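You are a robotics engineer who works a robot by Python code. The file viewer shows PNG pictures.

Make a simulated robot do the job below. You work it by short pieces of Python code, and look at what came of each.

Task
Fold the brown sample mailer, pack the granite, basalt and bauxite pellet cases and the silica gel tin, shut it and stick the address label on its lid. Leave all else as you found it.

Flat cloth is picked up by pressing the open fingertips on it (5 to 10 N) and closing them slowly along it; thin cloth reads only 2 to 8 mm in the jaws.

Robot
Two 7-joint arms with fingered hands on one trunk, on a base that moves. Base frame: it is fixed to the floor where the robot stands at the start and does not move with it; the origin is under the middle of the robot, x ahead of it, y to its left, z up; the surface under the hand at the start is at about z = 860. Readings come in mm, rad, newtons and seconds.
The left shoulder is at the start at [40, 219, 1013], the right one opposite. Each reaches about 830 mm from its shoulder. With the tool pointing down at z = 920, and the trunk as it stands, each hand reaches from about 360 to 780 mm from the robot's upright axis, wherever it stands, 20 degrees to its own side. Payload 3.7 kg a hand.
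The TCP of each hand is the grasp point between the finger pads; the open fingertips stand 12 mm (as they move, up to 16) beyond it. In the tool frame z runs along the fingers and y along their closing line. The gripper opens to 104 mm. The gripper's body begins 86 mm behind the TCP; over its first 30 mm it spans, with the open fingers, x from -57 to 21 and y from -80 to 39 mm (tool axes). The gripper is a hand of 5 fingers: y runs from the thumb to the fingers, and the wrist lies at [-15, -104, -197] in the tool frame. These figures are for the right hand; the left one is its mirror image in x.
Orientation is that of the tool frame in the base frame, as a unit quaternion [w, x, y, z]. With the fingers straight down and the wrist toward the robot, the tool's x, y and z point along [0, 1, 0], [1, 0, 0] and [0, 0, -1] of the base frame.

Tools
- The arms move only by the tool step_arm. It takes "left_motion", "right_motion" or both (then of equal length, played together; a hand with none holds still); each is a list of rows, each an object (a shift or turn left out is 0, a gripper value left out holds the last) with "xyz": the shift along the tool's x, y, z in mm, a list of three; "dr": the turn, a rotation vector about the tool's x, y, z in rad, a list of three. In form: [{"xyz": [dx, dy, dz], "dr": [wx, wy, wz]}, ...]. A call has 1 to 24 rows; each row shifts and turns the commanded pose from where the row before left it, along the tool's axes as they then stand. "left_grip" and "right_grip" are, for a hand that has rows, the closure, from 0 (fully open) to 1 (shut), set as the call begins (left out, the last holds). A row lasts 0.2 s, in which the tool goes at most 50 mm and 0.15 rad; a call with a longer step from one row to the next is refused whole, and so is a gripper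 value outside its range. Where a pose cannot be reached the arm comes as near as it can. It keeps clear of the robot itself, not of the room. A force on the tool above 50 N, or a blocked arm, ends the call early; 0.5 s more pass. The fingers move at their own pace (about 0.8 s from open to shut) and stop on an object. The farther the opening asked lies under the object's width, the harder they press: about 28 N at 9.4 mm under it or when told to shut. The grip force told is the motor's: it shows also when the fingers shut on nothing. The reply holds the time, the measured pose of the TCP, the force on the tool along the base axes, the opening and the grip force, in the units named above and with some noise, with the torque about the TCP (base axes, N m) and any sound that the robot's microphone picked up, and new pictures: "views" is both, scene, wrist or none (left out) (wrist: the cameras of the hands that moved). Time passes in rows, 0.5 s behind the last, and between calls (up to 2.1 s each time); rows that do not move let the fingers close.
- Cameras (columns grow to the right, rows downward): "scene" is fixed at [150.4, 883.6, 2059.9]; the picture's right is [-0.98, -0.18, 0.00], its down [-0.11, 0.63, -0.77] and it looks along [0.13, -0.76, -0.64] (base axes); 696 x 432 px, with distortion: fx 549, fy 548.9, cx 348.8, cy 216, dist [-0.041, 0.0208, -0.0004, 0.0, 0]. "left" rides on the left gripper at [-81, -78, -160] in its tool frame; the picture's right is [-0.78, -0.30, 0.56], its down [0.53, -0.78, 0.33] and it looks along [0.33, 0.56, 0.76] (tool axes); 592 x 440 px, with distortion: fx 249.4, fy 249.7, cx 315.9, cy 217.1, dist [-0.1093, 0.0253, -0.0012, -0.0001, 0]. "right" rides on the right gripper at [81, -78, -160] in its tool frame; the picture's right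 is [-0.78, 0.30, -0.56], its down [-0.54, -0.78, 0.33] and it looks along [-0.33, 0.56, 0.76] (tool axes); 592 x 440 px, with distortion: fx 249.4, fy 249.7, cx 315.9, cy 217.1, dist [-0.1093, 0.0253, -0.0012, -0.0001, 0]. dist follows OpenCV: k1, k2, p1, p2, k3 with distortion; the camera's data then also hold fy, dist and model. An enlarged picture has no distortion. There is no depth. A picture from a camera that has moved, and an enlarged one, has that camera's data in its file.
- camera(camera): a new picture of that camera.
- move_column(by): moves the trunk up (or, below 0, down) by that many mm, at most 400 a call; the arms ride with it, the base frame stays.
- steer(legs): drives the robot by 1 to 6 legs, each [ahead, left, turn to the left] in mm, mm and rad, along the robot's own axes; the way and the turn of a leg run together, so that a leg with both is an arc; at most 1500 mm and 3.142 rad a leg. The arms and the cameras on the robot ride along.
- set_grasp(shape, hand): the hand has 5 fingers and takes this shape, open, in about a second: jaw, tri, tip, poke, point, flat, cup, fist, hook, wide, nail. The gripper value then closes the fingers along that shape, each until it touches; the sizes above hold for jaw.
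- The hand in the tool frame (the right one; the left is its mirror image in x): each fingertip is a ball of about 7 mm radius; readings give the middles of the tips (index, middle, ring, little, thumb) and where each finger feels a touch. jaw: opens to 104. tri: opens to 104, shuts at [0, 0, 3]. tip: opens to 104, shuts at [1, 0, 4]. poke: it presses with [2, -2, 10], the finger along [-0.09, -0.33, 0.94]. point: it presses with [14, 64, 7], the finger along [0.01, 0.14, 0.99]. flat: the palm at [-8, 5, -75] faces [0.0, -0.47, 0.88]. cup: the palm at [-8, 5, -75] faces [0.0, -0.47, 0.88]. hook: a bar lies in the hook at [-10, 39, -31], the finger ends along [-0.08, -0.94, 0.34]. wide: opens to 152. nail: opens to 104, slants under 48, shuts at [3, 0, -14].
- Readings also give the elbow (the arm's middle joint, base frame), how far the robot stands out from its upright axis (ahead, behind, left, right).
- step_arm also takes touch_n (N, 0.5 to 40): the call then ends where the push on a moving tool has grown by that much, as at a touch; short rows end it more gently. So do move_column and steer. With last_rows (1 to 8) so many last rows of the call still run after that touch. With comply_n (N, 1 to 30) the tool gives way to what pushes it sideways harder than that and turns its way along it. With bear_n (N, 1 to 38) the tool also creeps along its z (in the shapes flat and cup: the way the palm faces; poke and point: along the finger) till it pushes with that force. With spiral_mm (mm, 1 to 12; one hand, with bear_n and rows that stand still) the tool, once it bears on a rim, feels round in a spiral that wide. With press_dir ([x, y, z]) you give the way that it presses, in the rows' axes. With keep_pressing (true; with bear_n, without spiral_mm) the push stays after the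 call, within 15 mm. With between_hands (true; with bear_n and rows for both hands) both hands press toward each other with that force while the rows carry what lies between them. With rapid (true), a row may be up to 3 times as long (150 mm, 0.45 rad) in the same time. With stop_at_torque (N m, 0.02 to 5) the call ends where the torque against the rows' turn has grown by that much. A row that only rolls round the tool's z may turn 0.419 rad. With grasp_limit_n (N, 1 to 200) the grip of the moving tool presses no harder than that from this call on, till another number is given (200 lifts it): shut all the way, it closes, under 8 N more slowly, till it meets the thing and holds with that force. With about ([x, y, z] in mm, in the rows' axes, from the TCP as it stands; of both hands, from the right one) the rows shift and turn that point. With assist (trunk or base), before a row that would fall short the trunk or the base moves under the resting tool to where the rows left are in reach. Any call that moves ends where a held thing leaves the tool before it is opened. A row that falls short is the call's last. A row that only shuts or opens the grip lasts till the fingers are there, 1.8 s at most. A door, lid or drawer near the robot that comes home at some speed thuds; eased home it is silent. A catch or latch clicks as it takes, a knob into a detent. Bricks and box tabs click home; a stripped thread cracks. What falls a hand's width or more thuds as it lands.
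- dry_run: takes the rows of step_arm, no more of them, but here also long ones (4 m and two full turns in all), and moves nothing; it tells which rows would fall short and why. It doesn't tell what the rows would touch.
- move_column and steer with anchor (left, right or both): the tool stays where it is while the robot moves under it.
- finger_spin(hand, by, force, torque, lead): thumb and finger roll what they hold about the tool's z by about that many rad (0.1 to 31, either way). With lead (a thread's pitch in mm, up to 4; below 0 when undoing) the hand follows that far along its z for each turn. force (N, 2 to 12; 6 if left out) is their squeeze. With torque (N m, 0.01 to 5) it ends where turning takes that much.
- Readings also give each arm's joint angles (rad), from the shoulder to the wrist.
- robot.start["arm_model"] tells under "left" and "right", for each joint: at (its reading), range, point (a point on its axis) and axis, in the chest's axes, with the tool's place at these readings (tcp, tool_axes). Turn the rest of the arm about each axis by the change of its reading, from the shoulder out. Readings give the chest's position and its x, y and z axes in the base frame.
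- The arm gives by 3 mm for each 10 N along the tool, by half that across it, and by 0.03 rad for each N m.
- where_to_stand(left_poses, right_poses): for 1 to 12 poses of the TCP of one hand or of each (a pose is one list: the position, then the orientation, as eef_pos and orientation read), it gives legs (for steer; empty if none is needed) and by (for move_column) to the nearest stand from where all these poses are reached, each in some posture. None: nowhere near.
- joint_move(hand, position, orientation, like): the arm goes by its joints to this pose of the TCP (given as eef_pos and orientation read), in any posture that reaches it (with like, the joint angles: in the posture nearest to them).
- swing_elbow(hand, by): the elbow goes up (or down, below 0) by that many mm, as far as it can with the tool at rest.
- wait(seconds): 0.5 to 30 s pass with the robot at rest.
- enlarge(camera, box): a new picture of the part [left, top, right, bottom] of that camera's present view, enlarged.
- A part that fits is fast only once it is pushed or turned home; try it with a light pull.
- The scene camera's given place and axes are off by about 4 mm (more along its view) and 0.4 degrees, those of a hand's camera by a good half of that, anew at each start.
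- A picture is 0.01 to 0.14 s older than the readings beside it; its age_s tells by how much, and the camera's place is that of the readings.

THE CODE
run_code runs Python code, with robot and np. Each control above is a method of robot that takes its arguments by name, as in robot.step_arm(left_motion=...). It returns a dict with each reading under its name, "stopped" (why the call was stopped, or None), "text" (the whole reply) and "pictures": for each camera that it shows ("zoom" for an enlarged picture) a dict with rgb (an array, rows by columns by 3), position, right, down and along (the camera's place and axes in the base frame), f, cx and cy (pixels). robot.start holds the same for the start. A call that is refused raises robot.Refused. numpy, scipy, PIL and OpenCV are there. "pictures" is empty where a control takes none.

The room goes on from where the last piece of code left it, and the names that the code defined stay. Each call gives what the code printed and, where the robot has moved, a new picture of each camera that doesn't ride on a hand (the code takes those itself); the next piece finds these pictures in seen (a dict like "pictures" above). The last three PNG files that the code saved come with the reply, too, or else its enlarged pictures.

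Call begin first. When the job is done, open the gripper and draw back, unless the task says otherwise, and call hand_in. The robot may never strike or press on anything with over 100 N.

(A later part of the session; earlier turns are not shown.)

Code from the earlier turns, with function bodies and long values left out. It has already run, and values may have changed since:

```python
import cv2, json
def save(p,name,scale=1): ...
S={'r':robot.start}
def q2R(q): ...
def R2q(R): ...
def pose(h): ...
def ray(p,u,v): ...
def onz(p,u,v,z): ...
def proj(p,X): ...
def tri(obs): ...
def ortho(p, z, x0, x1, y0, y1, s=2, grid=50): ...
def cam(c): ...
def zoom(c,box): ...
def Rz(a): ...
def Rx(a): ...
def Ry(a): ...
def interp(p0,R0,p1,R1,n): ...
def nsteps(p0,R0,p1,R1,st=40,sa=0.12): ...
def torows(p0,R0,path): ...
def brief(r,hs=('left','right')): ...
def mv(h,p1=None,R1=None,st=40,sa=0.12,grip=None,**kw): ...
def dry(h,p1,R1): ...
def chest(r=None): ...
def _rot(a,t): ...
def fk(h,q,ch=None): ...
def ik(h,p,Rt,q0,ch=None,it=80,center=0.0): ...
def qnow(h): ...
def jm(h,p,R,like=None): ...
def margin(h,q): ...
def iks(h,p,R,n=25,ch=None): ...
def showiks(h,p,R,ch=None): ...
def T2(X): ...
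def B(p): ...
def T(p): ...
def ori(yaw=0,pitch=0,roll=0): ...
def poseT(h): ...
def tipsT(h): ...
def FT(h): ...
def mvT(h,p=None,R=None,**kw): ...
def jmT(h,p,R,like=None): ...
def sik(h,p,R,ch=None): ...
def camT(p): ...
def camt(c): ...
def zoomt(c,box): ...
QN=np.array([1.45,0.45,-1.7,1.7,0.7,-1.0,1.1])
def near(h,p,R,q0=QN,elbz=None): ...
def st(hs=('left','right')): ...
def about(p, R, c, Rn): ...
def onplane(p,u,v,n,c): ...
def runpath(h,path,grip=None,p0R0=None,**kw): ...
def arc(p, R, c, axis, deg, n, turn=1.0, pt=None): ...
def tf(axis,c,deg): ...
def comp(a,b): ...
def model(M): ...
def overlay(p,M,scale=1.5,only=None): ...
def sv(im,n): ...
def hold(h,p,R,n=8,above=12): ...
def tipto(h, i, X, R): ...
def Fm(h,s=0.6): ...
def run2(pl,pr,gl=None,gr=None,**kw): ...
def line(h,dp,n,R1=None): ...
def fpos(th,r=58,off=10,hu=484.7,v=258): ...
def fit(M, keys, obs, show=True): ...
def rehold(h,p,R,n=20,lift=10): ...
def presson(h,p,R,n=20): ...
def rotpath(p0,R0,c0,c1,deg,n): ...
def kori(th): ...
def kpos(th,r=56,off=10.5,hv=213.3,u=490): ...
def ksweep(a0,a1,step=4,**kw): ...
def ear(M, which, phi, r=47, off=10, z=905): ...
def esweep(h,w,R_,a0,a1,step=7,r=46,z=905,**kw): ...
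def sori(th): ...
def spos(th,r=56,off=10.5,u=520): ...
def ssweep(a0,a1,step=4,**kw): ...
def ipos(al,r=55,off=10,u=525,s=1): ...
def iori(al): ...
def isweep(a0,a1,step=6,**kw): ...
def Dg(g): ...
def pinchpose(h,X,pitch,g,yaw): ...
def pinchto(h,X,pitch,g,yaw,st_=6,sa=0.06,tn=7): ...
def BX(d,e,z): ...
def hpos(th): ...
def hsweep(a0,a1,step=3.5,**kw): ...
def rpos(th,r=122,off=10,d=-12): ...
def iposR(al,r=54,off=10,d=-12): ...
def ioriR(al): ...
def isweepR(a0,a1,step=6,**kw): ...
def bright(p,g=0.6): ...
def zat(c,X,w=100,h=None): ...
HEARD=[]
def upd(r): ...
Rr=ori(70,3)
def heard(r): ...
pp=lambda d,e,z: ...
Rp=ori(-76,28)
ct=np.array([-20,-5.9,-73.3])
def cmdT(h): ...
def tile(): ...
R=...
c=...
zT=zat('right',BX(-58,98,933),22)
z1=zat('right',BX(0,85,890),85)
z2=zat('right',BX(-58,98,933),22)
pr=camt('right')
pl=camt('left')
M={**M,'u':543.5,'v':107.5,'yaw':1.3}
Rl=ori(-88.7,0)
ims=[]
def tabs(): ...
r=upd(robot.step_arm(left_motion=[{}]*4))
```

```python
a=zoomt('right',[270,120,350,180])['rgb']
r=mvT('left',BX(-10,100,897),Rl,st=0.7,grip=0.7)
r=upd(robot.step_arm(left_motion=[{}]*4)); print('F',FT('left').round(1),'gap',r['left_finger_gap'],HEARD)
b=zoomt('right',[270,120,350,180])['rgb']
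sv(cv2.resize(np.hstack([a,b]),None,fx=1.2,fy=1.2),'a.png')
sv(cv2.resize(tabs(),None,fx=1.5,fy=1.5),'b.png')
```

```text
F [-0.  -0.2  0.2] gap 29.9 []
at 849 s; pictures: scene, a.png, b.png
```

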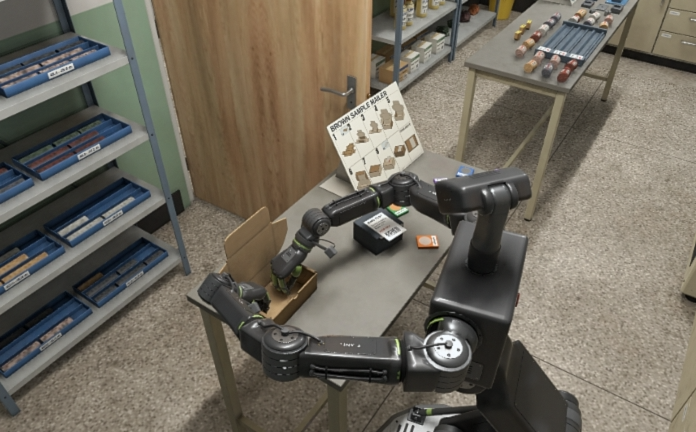

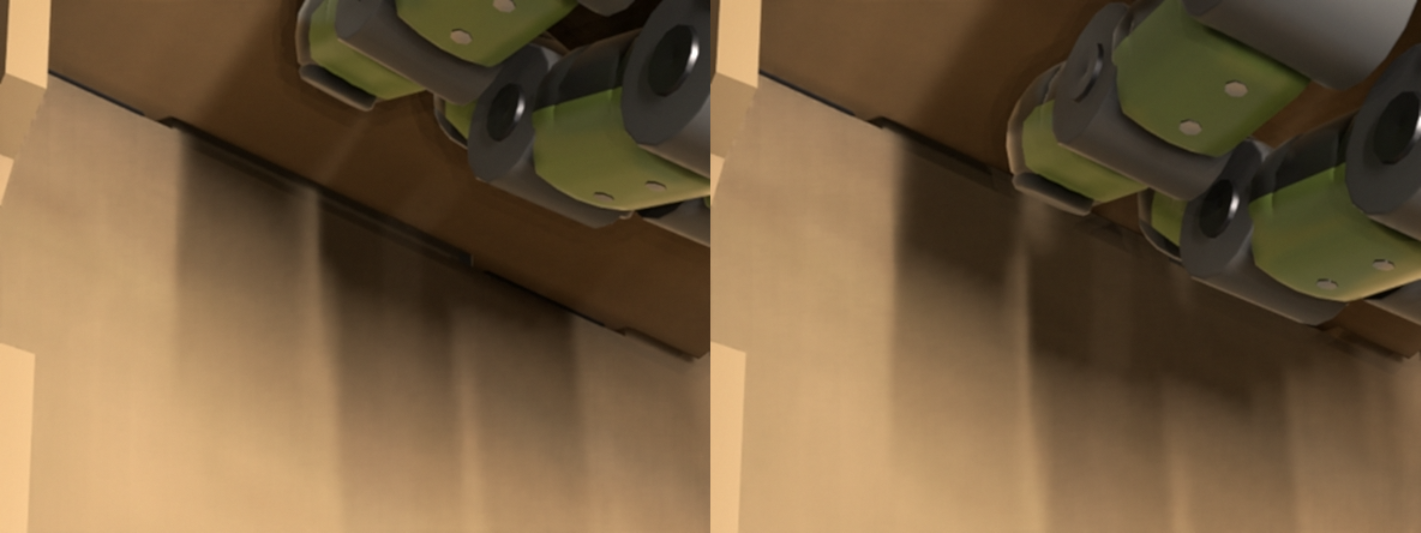

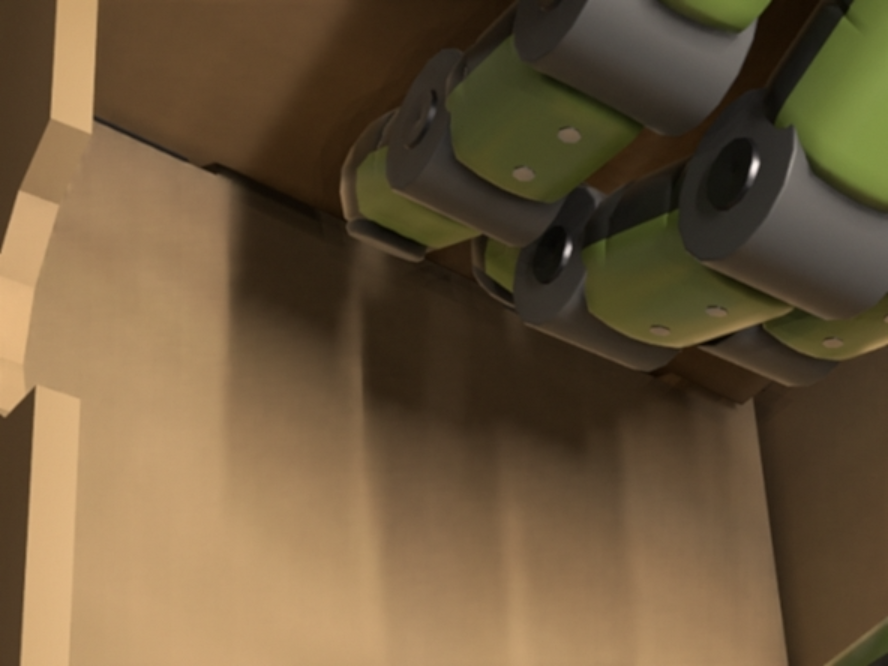

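```python
r=mvT('left',BX(2,101.5,897),Rl,st=4,touch_n=4)
r=upd(robot.step_arm(left_motion=[{}]*5,left_grip=0.9)); print('F',FT('left').round(1),'gap',r['left_finger_gap'],r['left_grasp_force'],r.get('left_touch'))
print(tipsT('left').round(1))
pk=np.array([2,-2,10.])
for yaw,pit in ((0,28),(10,28),(20,28),(10,35)):
    R=ori(yaw,pit); near('right',BX(-50,100,940)-R@pk,R,qnow('right'))
print(qnow('right'))
```

```text
F [ 0.1 -0.4  0.3] gap 10.3 0.1 [None, None, None, None, [0.0, -6.3, 2.6]]
[[538.6 198.9 894.5]
 [555.6 199.7 894.2]
 [571.4 197.9 897.3]
 [586.6 196.4 909.6]
 [543.8 225.2 895. ]]
right [ 1.229 -0.09  -1.437  1.603  0.067 -1.893  1.536] err 0.0 0.000 m 0.11 elb [ 366.  -95. 1033.]
right [ 1.217  0.012 -1.427  1.72   0.08  -1.75   1.455] err 0.0 0.000 m 0.26 elb [ 374. -126. 1029.]
right [ 1.204  0.113 -1.408  1.806  0.11  -1.581  1.365] err 0.0 0.000 m 0.43 elb [ 380. -157. 1026.]
right [ 1.125  0.008 -1.43   1.745 -0.135 -1.75   1.422] err 0.0 0.000 m 0.26 elb [ 363. -127. 1002.]
[ 1.323  0.607 -1.442  1.578  1.41  -0.845 -0.065]
at 852 s; pictures: scene
```

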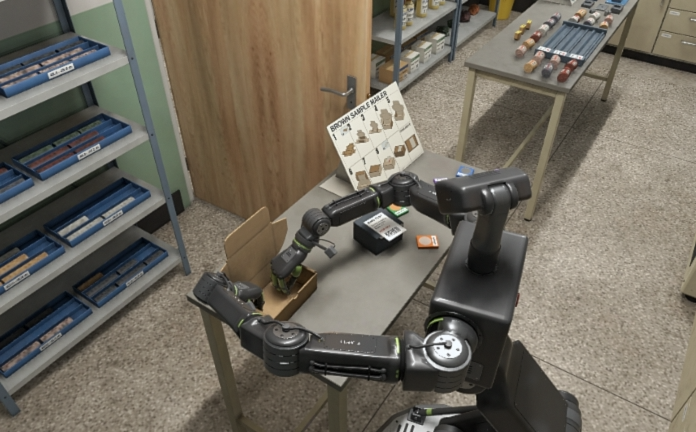

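```python
M={**M,'v':109.5}
r=mvT('left',BX(2,101.5,897),Rl,st=1)
r=mvT('right',BX(-8,-45,990),Rr,st=12)
r=mvT('right',BX(-70,-20,1000),ori(45,15),st=15,sa=0.08)
r=upd(robot.set_grasp(shape='poke',hand='right')); print(r['right_fingertips'])
Rk=ori(15,32)
r=mvT('right',BX(-90,40,985)-Rk@pk,Rk,st=15,sa=0.08,touch_n=5); st('right')
r=mvT('right',BX(-53,101,958)-Rk@pk,Rk,st=6,touch_n=3); st('right'); st('left')
print(tipsT('right').round(1))
pl=camt('left'); pr=camt('right')
save(pl,'a.png',1.6); save(pr,'b.png',1.6)
```

```text
[[1.2, 4.3, 3.9], [-8.9, -4.3, -44.7], [-24.7, -7.3, -47.2], [-37.3, -8.8, -56.4], [12.8, 1.6, -37.2]]
right poke p [449.5 145.6 993.2] z [ 0.51  0.14 -0.85] y [0.82 0.22 0.53] F [-0.2 -1.   0.2] gap 0.0 gf 0.1 idx [451.1 147.9 991.1] th [ 424.6  144.9 1026.6] qm 0.15 elb [ 398. -179. 1089.]
right poke p [484.  205.3 968.1] z [ 0.51  0.13 -0.85] y [0.82 0.22 0.53] F [ 0.3  0.  -1.5] gap 0.0 gf 0.0 idx [485.6 207.5 966. ] th [ 459.1  204.8 1001.5] qm 0.31 elb [ 390. -138. 1079.]
left jaw p [544.2 210.  895. ] z [-0. -0. -1.] y [ 0.03 -1.    0.  ] F [ 0.4 -0.  -0.6] gap 12.0 gf 0.0 idx [537.9 196.5 890.9] th [544.1 223.1 891.4] qm 0.71 elb [ 272.  378. 1142.]
[[ 485.6  207.5  966. ]
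 [ 459.6  190.6 1006. ]
 [ 456.6  172.5 1011.2]
 [ 456.4  159.3 1015.7]
 [ 459.1  204.8 1001.5]]
at 866 s; pictures: scene, a.png, b.png
```

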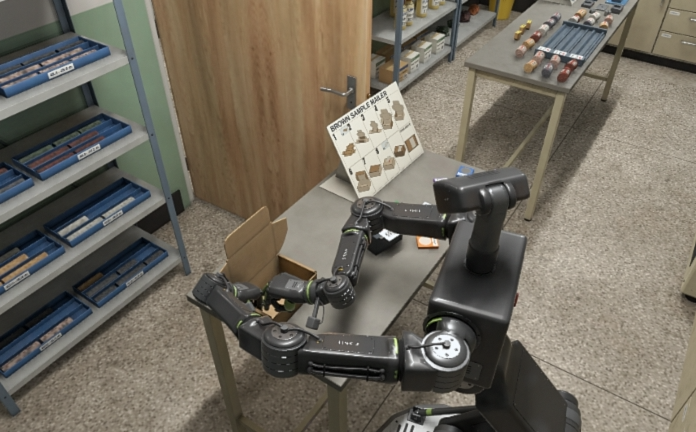

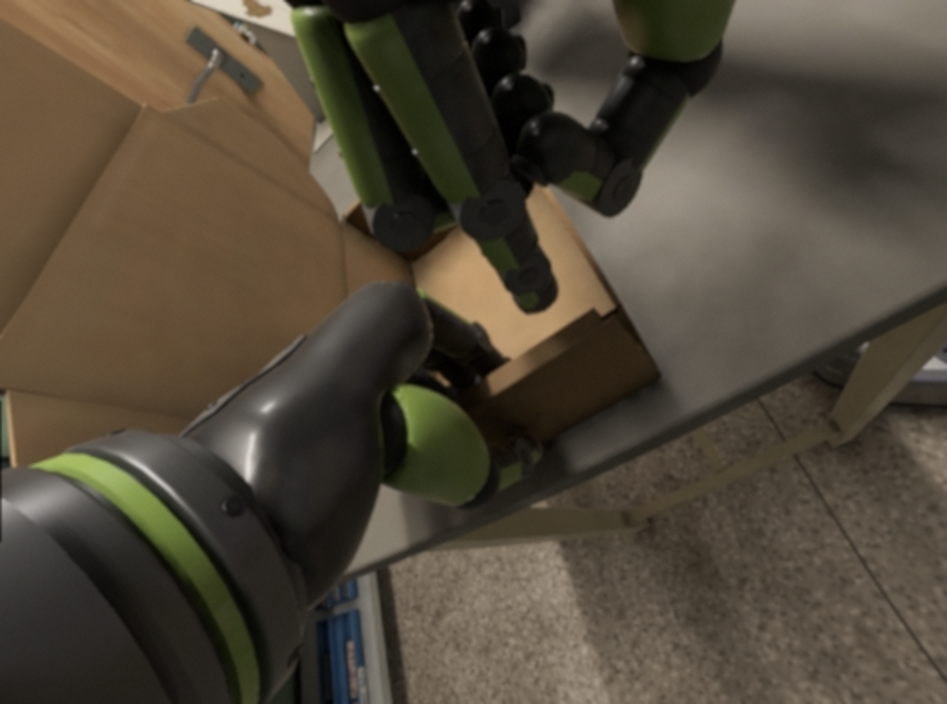

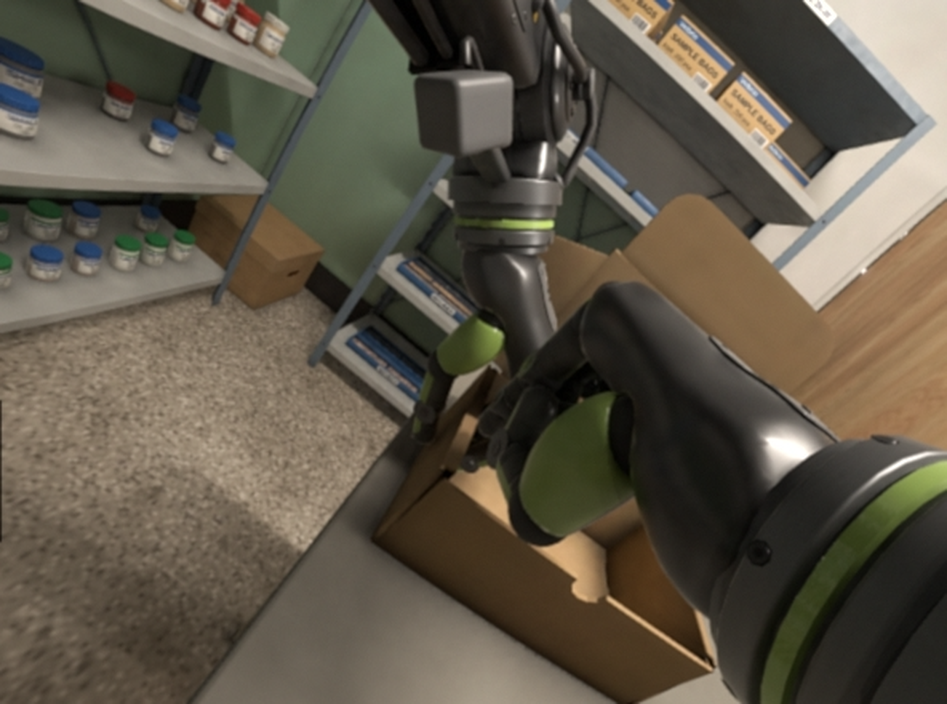

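```python
r=mvT('right',BX(-50,100,944)-Rk@pk,Rk,st=4,touch_n=2); st('right')
tip=tipsT('right')[0]
za=zat('left',BX(-55,101,940),30); zb=zat('right',BX(-55,101,940),30)
def mark(p,Xs,s=1.3):
    im=cv2.resize(p['rgb'],None,fx=s,fy=s,interpolation=cv2.INTER_CUBIC)
    for X in Xs:
        uv=(proj(p,np.array(X,float))[0]+.5)*s-.5; cv2.drawMarker(im,(int(uv[0]),int(uv[1])),(0,255,255),cv2.MARKER_CROSS,12,1)
    return im
Xs=[tip,BX(-60.5,96,938),BX(-60.5,104,937)]
sv(mark(za,Xs),'a.png'); sv(mark(zb,Xs),'b.png'); print(tip)
```

```text
right poke p [488.4 205.3 953.7] z [ 0.51  0.13 -0.85] y [0.82 0.22 0.53] F [-0.6  0.1 -0.1] gap 0.0 gf 0.1 idx [490.  207.6 951.6] th [463.6 204.9 987.1] qm 0.34 elb [ 390. -142. 1073.]
[490.006 207.593 951.604]
at 867 s; pictures: scene, a.png, b.png
```

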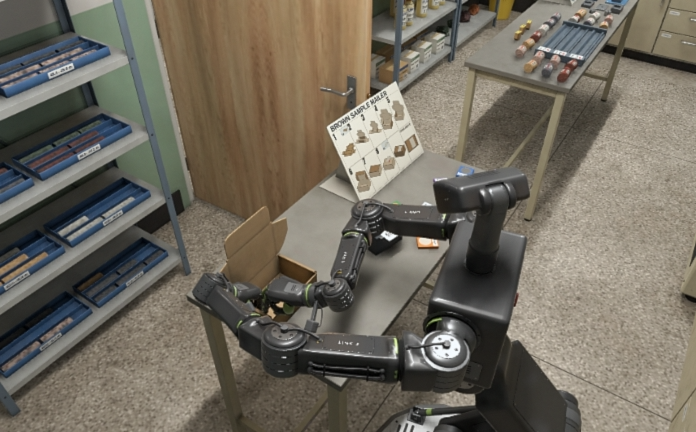

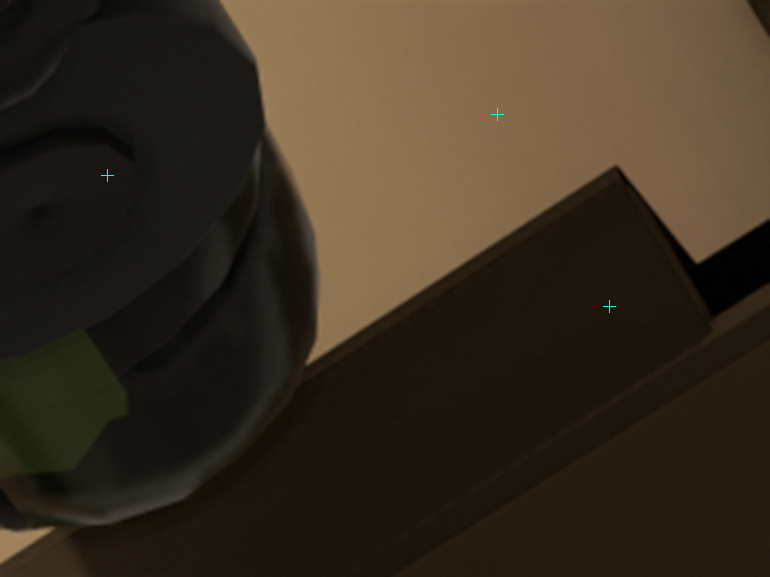

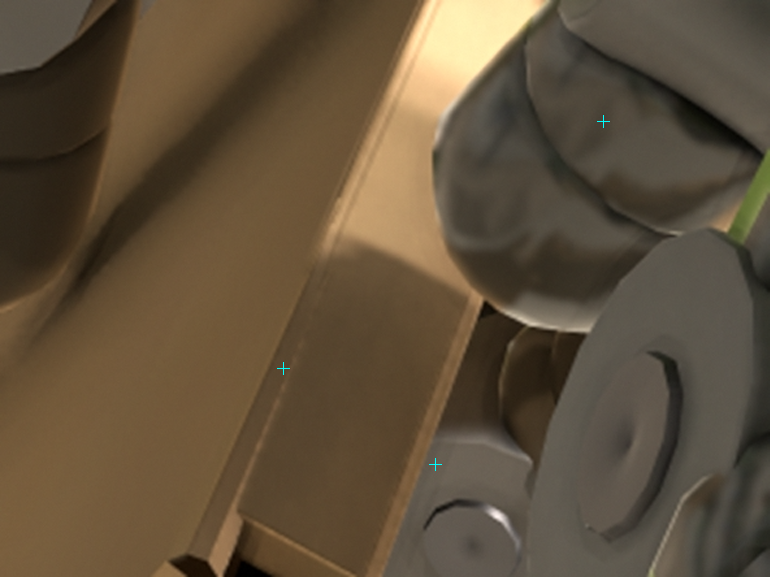

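```python
r=mvT('right',BX(-50,99,930)-Rk@pk,Rk,st=1.5,touch_n=3); st('right')
pR,_=poseT('right'); print(tipsT('right')[0], S['r'].get('right_touch'))
r=mvT('right',pR+[0,0,-1.5],Rk,st=0.7)
r=upd(robot.step_arm(left_motion=[{}]*6,left_grip=1.0,grasp_limit_n=4)); print('L',FT('left').round(1),r['left_finger_gap'],r['left_grasp_force'],'R',FT('right').round(1))
ims=[]
for k in range(1,8):
    r=mvT('right',pR+[0.3*k,0,-1.5-1.2*k],Rk,st=0.7)
    r=upd(robot.step_arm(right_motion=[{}]*3)); F=FT('right')
    print(k,'R',F.round(1),'L',FT('left').round(1),r['left_finger_gap'],tipsT('right')[0].round(1),r.get('right_touch'))
    if F[2]>19: break
za=zat('left',BX(-55,101,940),30); zb=zat('right',BX(-55,101,940),30)
sv(mark(za,Xs),'a.png'); sv(mark(zb,Xs),'b.png')
```

```text
!! 869.5 heard: click, click
right poke p [488.4 205.1 945.6] z [ 0.51  0.14 -0.85] y [0.82 0.22 0.53] F [0.3 0.2 2.3] gap 0.0 gf 0.0 idx [490.  207.4 943.5] th [463.5 204.6 979. ] qm 0.35 elb [ 388. -144. 1067.]
STOPPED: stopped in row 9 (right hand): the force on the tool changed by as much as was asked; the commanded pose now lies on the row's line, as far along as the tool got
  >> right_touch: [[1.4, -2.1, 8.1], -, -, -, -] | heard: click, click | stopped in row 9 (right hand): the force on the tool changed by as much as was asked; the commanded pose now lies on the row's line, as far along as the tool got
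[489.993 207.375 943.509] [[1.4, -2.1, 8.1], None, None, None, None]
L [ 0.9  1.  -0.6] 6.9 4.4 R [-1.  -0.7  2.6]
1 R [-1.8 -1.   6.5] L [0.2 1.3 0. ] 6.9 [489.1 208.7 941.3] [[0.7, 0.4, 7.8], None, None, None, None]
2 R [0.3 0.2 6.7] L [-0.6 -0.1  0.1] 6.9 [491.7 206.7 941.7] [[1.5, -2.7, 5.9], None, None, None, None]
3 R [-0.5  0.6 10.7] L [ 1.9  1.  -0.6] 6.0 [491.6 208.8 941.4] [[-0.3, 0.9, 8.4], None, None, None, None]
4 R [-2.   1.  18.1] L [2.9 0.3 0.6] 7.1 [490.8 206.7 941. ] [[-0.7, 1.2, 8.0], None, None, None, None]
5 R [ 0.6  0.5 25.2] L [ 2.3  1.8 -0.2] 4.6 [490.2 208.1 939. ] [[2.4, -2.3, 7.0], None, None, None, None]
at 885 s; pictures: scene, a.png, b.png
```

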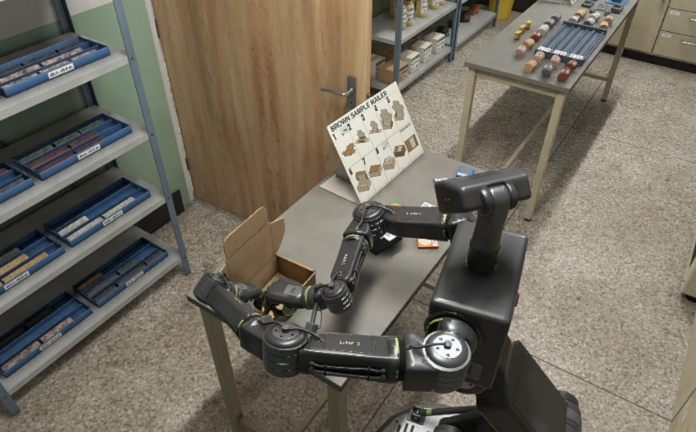

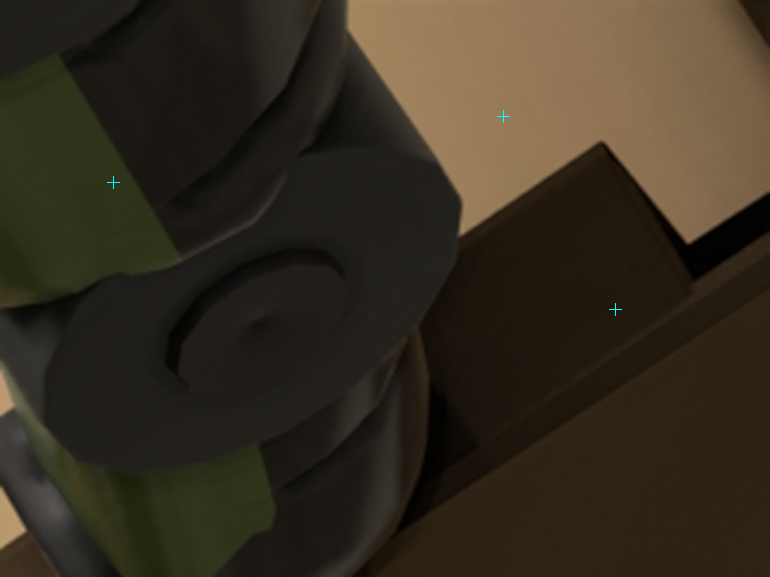

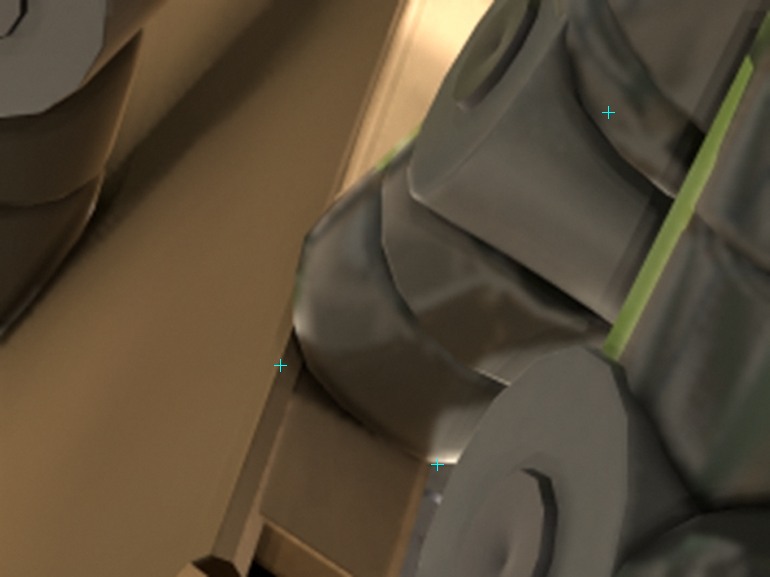

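```python
r=upd(robot.step_arm(left_motion=[{}]*5,left_grip=0.86,grasp_limit_n=200)); print('L',FT('left').round(1),r['left_finger_gap'],'R',FT('right').round(1))
r=mvT('right',pR+[0,0,10],Rk,st=1.5); st('right')
r=upd(robot.wait(seconds=3))
r=mvT('right',BX(-50,99,930)-Rk@pk,Rk,st=1.5,touch_n=4); st('right')
r=upd(robot.wait(seconds=0.5))
r=mvT('right',pR+[0,0,15],Rk,st=2); st('right'); print(HEARD)
```

```text
L [0.6 0.1 0.7] 12.4 R [-4.7 -0.8 21.9]
right poke p [492.1 204.3 943.5] z [ 0.5   0.12 -0.86] y [0.83 0.22 0.51] F [-0.9  1.7  3.1] gap 0.0 gf 0.1 idx [495.9 207.3 941.1] th [466.  204.2 977.3] qm 0.35 elb [ 388. -144. 1066.]
  >> right_touch: [[1.7, 0.0, 7.4], -, -, -, -]
right poke p [489.7 205.  941.8] z [ 0.52  0.14 -0.84] y [0.81 0.22 0.54] F [ 1.7 -0.5  5. ] gap 0.0 gf 0.1 idx [493.6 208.1 939.6] th [462.9 204.2 975. ] qm 0.35 elb [ 390. -144. 1068.]
STOPPED: stopped in row 4 (right hand): the force on the tool changed by as much as was asked; the commanded pose now lies on the row's line, as far along as the tool got
  >> right_touch: [[1.0, -0.4, 8.3], -, -, -, -] | stopped in row 4 (right hand): the force on the tool changed by as much as was asked; the commanded pose now lies on the row's line, as far along as the tool got
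right poke p [488.7 204.4 959.8] z [ 0.51  0.13 -0.85] y [0.82 0.21 0.52] F [0.8 0.  0.4] gap 0.0 gf 0.0 idx [489.5 208.3 956.8] th [462.2 204.3 993.3] qm 0.32 elb [ 388. -142. 1072.]
[(869.5, 'heard: click, click')]
at 898 s; pictures: scene
```

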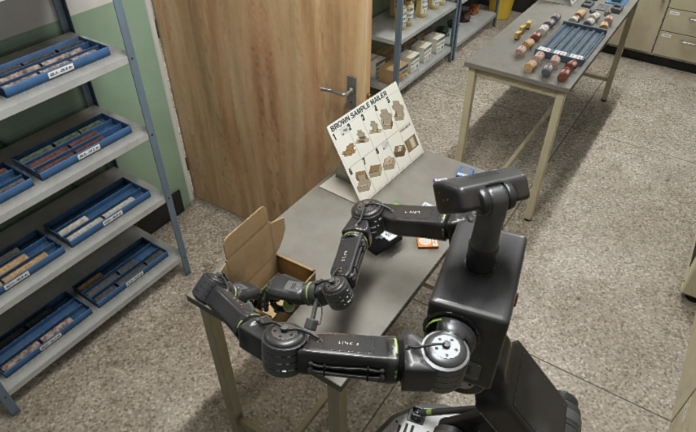

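```python
r=upd(robot.step_arm(left_motion=[{}]*5,left_grip=0.75))
r=upd(robot.wait(seconds=3))
r=mvT('right',BX(-50,99,930)-Rk@pk,Rk,st=1.5,touch_n=4); st('right')
r=upd(robot.wait(seconds=0.5))
r=mvT('right',pR+[0,0,25],Rk,st=4); print(HEARD)
r=mvT('right',BX(-90,20,990)-Rk@pk,Rk,st=15)
r=mvT('left',BX(-5,101,1000),Rl,st=10); st('left')
r=mvT('right',BX(-20,-45,990),Rr,st=15,sa=0.08); st('right')
z1=zat('right',BX(0,94,865),55); save(z1,'a.png',1.5)
```

```text
right poke p [487.4 204.3 944.1] z [ 0.52  0.14 -0.85] y [0.82 0.22 0.53] F [-1.5  0.5  2.4] gap 0.0 gf 0.1 idx [489.3 206.7 942. ] th [460.6 203.7 977.3] qm 0.35 elb [ 387. -145. 1061.]
STOPPED: stopped in row 14 (right hand): the force on the tool changed by as much as was asked; the commanded pose now lies on the row's line, as far along as the tool got
  >> right_touch: [[1.6, -3.3, 8.3], -, -, -, -] | stopped in row 14 (right hand): the force on the tool changed by as much as was asked; the commanded pose now lies on the row's line, as far along as the tool got
[(869.5, 'heard: click, click')]
left jaw p [537.1 210.4 999.4] z [-0. -0. -1.] y [ 0.03 -1.    0.  ] F [ 0.4  0.1 -0.3] gap 25.8 gf 0.0 idx [531.8 190.9 995.9] th [536.6 231.5 996.1] qm 0.64 elb [ 260.  387. 1199.]
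right poke p [524.1  64.4 990.7] z [ 0.01  0.05 -1.  ] y [0.34 0.94 0.05] F [-0.9 -0.6  0. ] gap 0.0 gf 0.0 idx [522.8  65.1 987.3] th [ 516.2   60.4 1032.5] qm 0.86 elb [ 384. -315. 1131.]
at 917 s; pictures: scene, a.png
```

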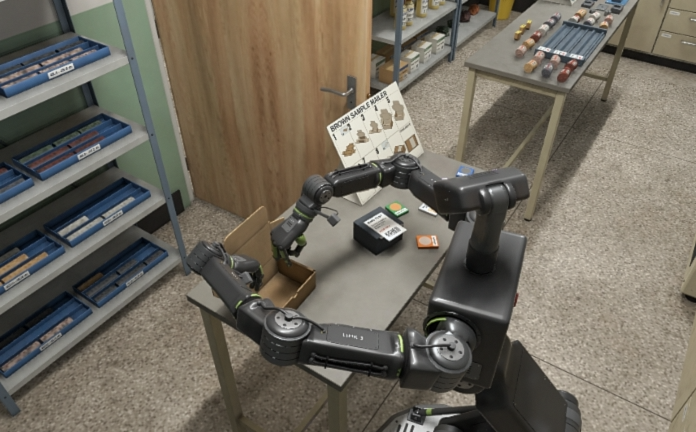

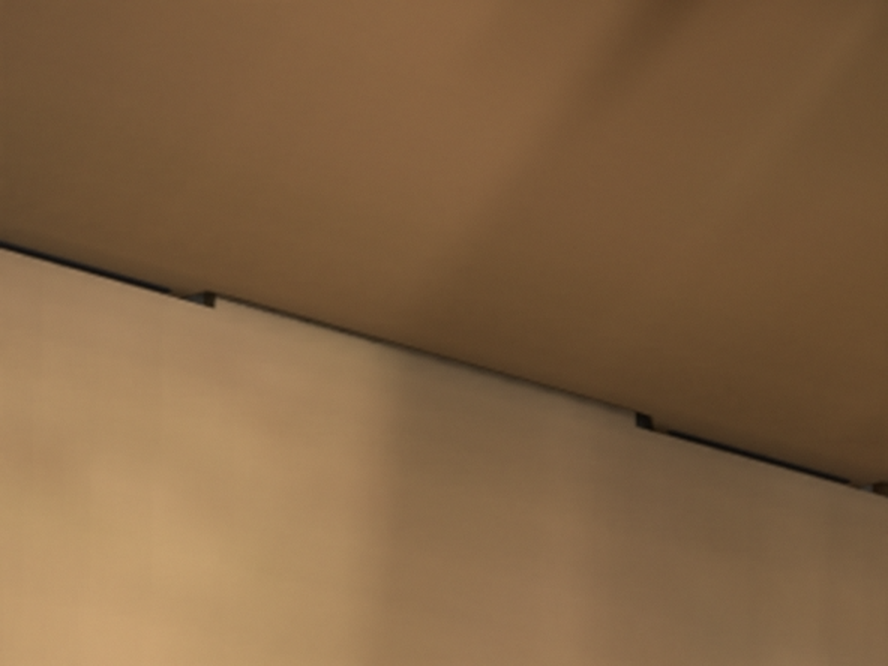

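```python
r=mvT('right',BX(-8,-45,990),Rr,st=12)
r=mvT('right',BX(-8,-45,879),Rr,st=10,touch_n=3); st('right')
sv(cv2.resize(tabs(),None,fx=1.5,fy=1.5),'a.png'); save(camt('right'),'b.png',1.6)
r=mvT('right',BX(-8,-45,1010),Rr,st=15)
r=upd(robot.set_grasp(shape='jaw',hand='right'))
```

```text
right poke p [537.3  63.4 879.3] z [ 0.02  0.04 -1.  ] y [0.34 0.94 0.05] F [-0.4  0.   0. ] gap 0.0 gf 0.0 idx [536.   64.  875.9] th [529.7  60.6 920.5] qm 0.92 elb [ 378. -311. 1080.]
at 926 s; pictures: scene, a.png, b.png
```

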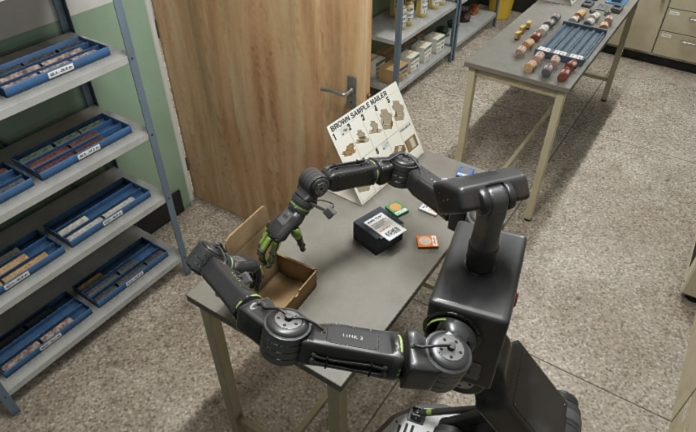

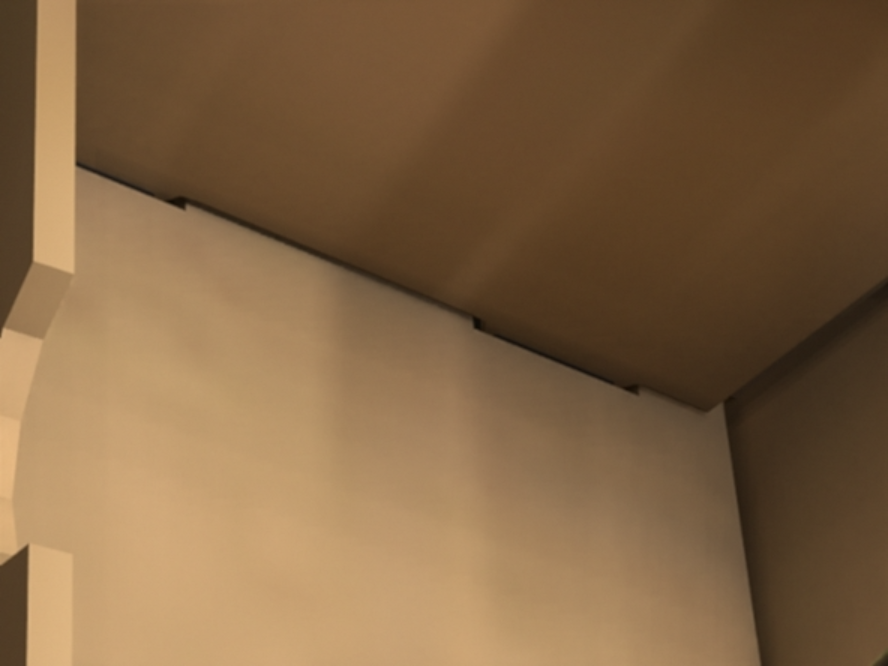

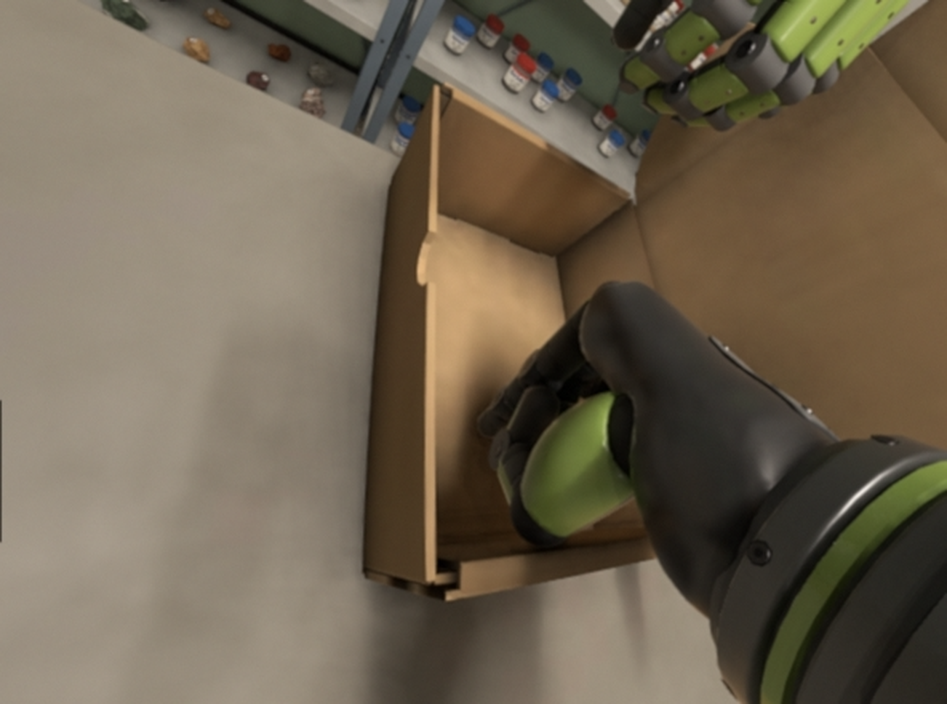

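```python
print(T(fk('right',qnow('right'))[2][0]), T(fk('left',qnow('left'))[2][0]))
for yaw in (30,0,-20,-40):
    near('right',[330,-400,1040],ori(yaw,0),qnow('right'))
for p,R in (([400,300,1060],ori(-45,0)),([350,330,1080],ori(-20,0)),([330,330,1100],ori(-45,10))):
    near('left',p,R,qnow('left'))
```

```text
[  73.327 -136.945 1134.158] [  10.366  157.715 1133.589]
right [ 1.669  2.192 -1.227  2.162  1.962 -1.332 -0.3  ] err 0.0 0.000 m 0.35 elb [ -22. -502. 1125.]
right [ 1.746  2.21  -1.21   2.352  1.626 -1.391  0.367] err 0.0 0.000 m 0.16 elb [ -26. -500. 1112.]
right [ 1.799  2.136 -1.214  2.449  1.431 -1.583  0.816] err 0.0 0.000 m 0.06 elb [  -3. -507. 1107.]
right [ 1.866  1.994 -1.265  2.493  1.306 -1.861  1.233] err 1.1 0.003 m 0.02 elb [  42. -517. 1108.]
left [ 2.319  1.042 -2.111  1.864 -1.005  0.973  2.813] err 0.0 0.000 m 0.19 elb [  73.  513. 1244.]
left [ 2.767  1.093 -2.546  1.91  -0.947  0.954  2.982] err 29.8 0.152 m 0.02 elb [   9.  511. 1272.]
left [ 2.4    1.398 -1.973  2.03  -0.982  1.107  2.775] err 0.0 0.000 m 0.23 elb [ -15.  539. 1181.]
at 926 s; pictures: none, as the robot has not moved
```

```python
print(QN, T(fk('left',QN)[0]), T(fk('right',QN)[0]))
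print([ (j['range']) for j in robot.start['arm_model']['right']['joints']] if 'joints' in robot.start['arm_model']['right'] else robot.start['arm_model']['right'].keys())
for p,R in (([330,400,1020],ori(-45,10)),([300,430,1000],ori(-60,10)),([330,420,1000],ori(-30,20))):
    near('left',p,R,qnow('left'))
```

```text
[ 1.45  0.45 -1.7   1.7   0.7  -1.    1.1 ] [542.758 131.77  862.575] [548.949 103.198 862.748]
dict_keys(['at', 'range', 'point', 'axis', 'slides', 'tcp', 'tool_axes'])
left [ 2.18   1.54  -1.98   1.928 -0.996  1.08   2.456] err 0.0 0.000 m 0.55 elb [ -43.  540. 1142.]
left [ 2.045  1.554 -1.909  1.775 -0.823  1.284  2.046] err 0.0 0.000 m 0.66 elb [ -46.  540. 1138.]
left [ 2.119  1.743 -1.989  2.046 -1.12   0.824  2.569] err 0.0 0.000 m 0.43 elb [ -96.  528. 1107.]
at 926 s; pictures: none, as the robot has not moved
```

```python
print(pr['position'])
for uv in ((215/1.6,302/1.6),(312/1.6,365/1.6),(0,332/1.6),(255/1.6,305/1.6)):
    print(onz(pr,*uv,0))
```

```text
[ 316.193  245.406 1063.2  ]
[1512.818 1040.471    0.   ]
[1597.141  627.404    0.   ]
[ 938.828 1125.845    0.   ]
[1652.259  972.357    0.   ]
at 926 s; pictures: none, as the robot has not moved
```

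```python
r=mvT('left',[470,260,1040],ori(-75,5),st=20)
r=mvT('left',[300,430,1010],ori(-60,10),st=25); st('left')
r=mvT('right',[470,-60,1060],ori(50,0),st=25); st('right')
def rob():
    x,y,hd=S['r']['robot x, y, heading']; p=T(np.array([x,y,0.])); return p[0],p[1],np.degrees(hd)+23.2
def goto(u,v,hd):
    u0,v0,h0=rob(); dl=Rz(-h0)@np.array([u-u0,v-v0,0.]); legs=[]
    if np.hypot(dl[0],dl[1])>3: legs.append([float(dl[0]),float(dl[1]),0.])
    if abs(hd-h0)>0.5: legs.append([0.,0.,float(np.radians(hd-h0))])
    r=upd(robot.steer(legs=legs)); print('robot',np.round(rob(),1),r['stopped']); return r
print(rob())
r=goto(-80,-130,0)
st('left'); st('right')
ps=camt('scene')
save(zat('scene',[380,-560,865],330),'a.png',1.5)
```

```text
left jaw p [ 299.7  431.3 1009.3] z [ 0.09 -0.15 -0.98] y [ 0.49 -0.85  0.18] F [ 0.3 -0.1 -0.7] gap 25.8 gf 0.0 idx [ 304.5  411.5 1009.3] th [ 289.7  448.9 1002.3] qm 0.70 elb [ -49.  540. 1141.]
right jaw p [ 470.7  -60.9 1061.5] z [-0.  0. -1.] y [ 0.64  0.76 -0.  ] F [-0.7  0.4 -0.6] gap 97.0 gf 0.1 idx [ 500.9  -14.8 1057.9] th [ 431.6 -106.6 1060.4] qm 0.48 elb [ 321. -413. 1169.]
(np.float64(-3.0988285843902257), np.float64(-0.1313826646330005), np.float64(12.428393451540522))
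robot [ -76.2 -126.1   -0.5] None
left jaw p [ 308.9  228.1 1008.3] z [ 0.05 -0.17 -0.98] y [ 0.3  -0.94  0.17] F [ 0.6 -0.5 -0.2] gap 25.8 gf 0.0 idx [ 309.3  207.7 1008.2] th [ 303.   247.5 1001.4] qm 0.64 elb [  -9.  406. 1141.]
right jaw p [ 368.6 -290.5 1060.6] z [-0.  0. -1.] y [ 0.79  0.61 -0.  ] F [ 0.4  0.1 -0.1] gap 97.0 gf 0.0 idx [ 409.  -251.2 1055.1] th [ 320.8 -326.8 1059.5] qm 0.48 elb [ 146. -604. 1170.]
at 939 s; pictures: scene, a.png
```

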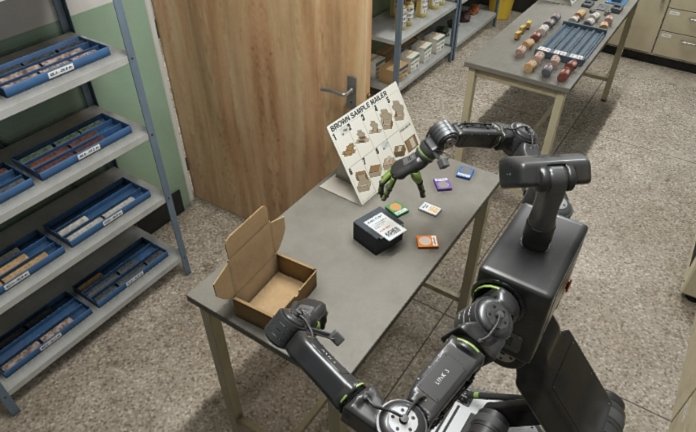

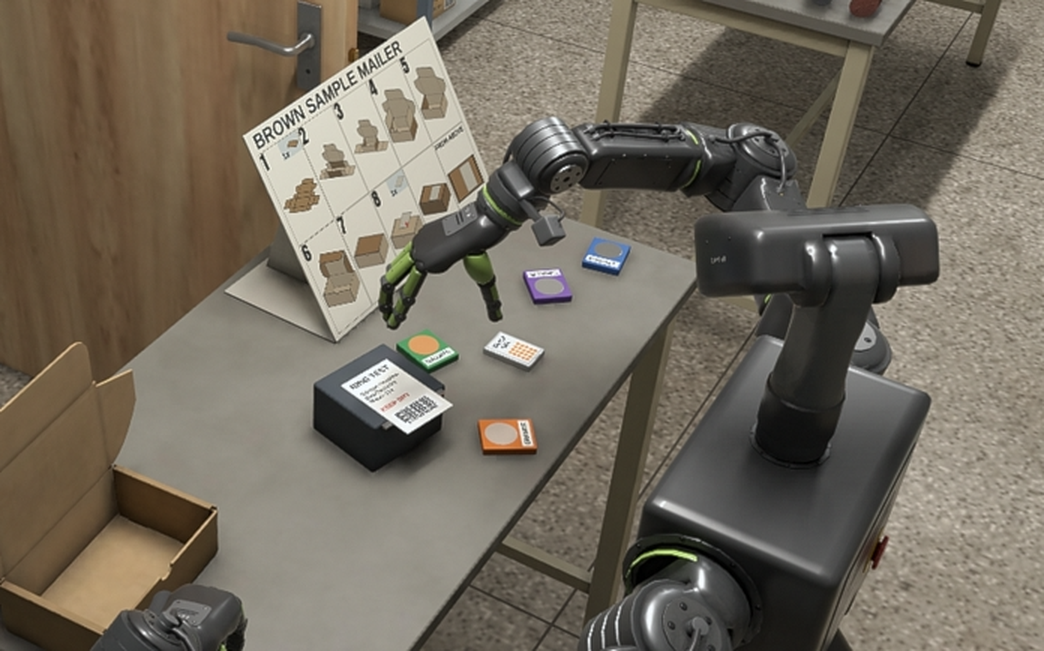

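```python
IT={'granite':(299,-356),'bauxite':(457,-440),'tin':(365,-503),'shale':(387,-661),'basalt':(345,-755)}
ZS={};tl=[]
for n,(u,v) in IT.items():
    z=zat('scene',[u,v,868],62); ZS[n]=z
    tl.append(cv2.resize(z['rgb'],(464,288),interpolation=cv2.INTER_AREA))
tl.append(np.zeros_like(tl[0]))
sv(np.vstack([np.hstack(tl[:3]),np.hstack(tl[3:])]),'a.png')
tl=[ortho(ZS[n],870,u-60,u+60,v-60,v+60,3.5,20) for n,(u,v) in IT.items()]; tl.append(np.zeros_like(tl[0]))
sv(np.vstack([np.hstack(tl[:3]),np.hstack(tl[3:])]),'b.png')
save(camt('right'),'c.png',1.6)
```

```text
at 946 s; pictures: a.png, b.png, c.png
```

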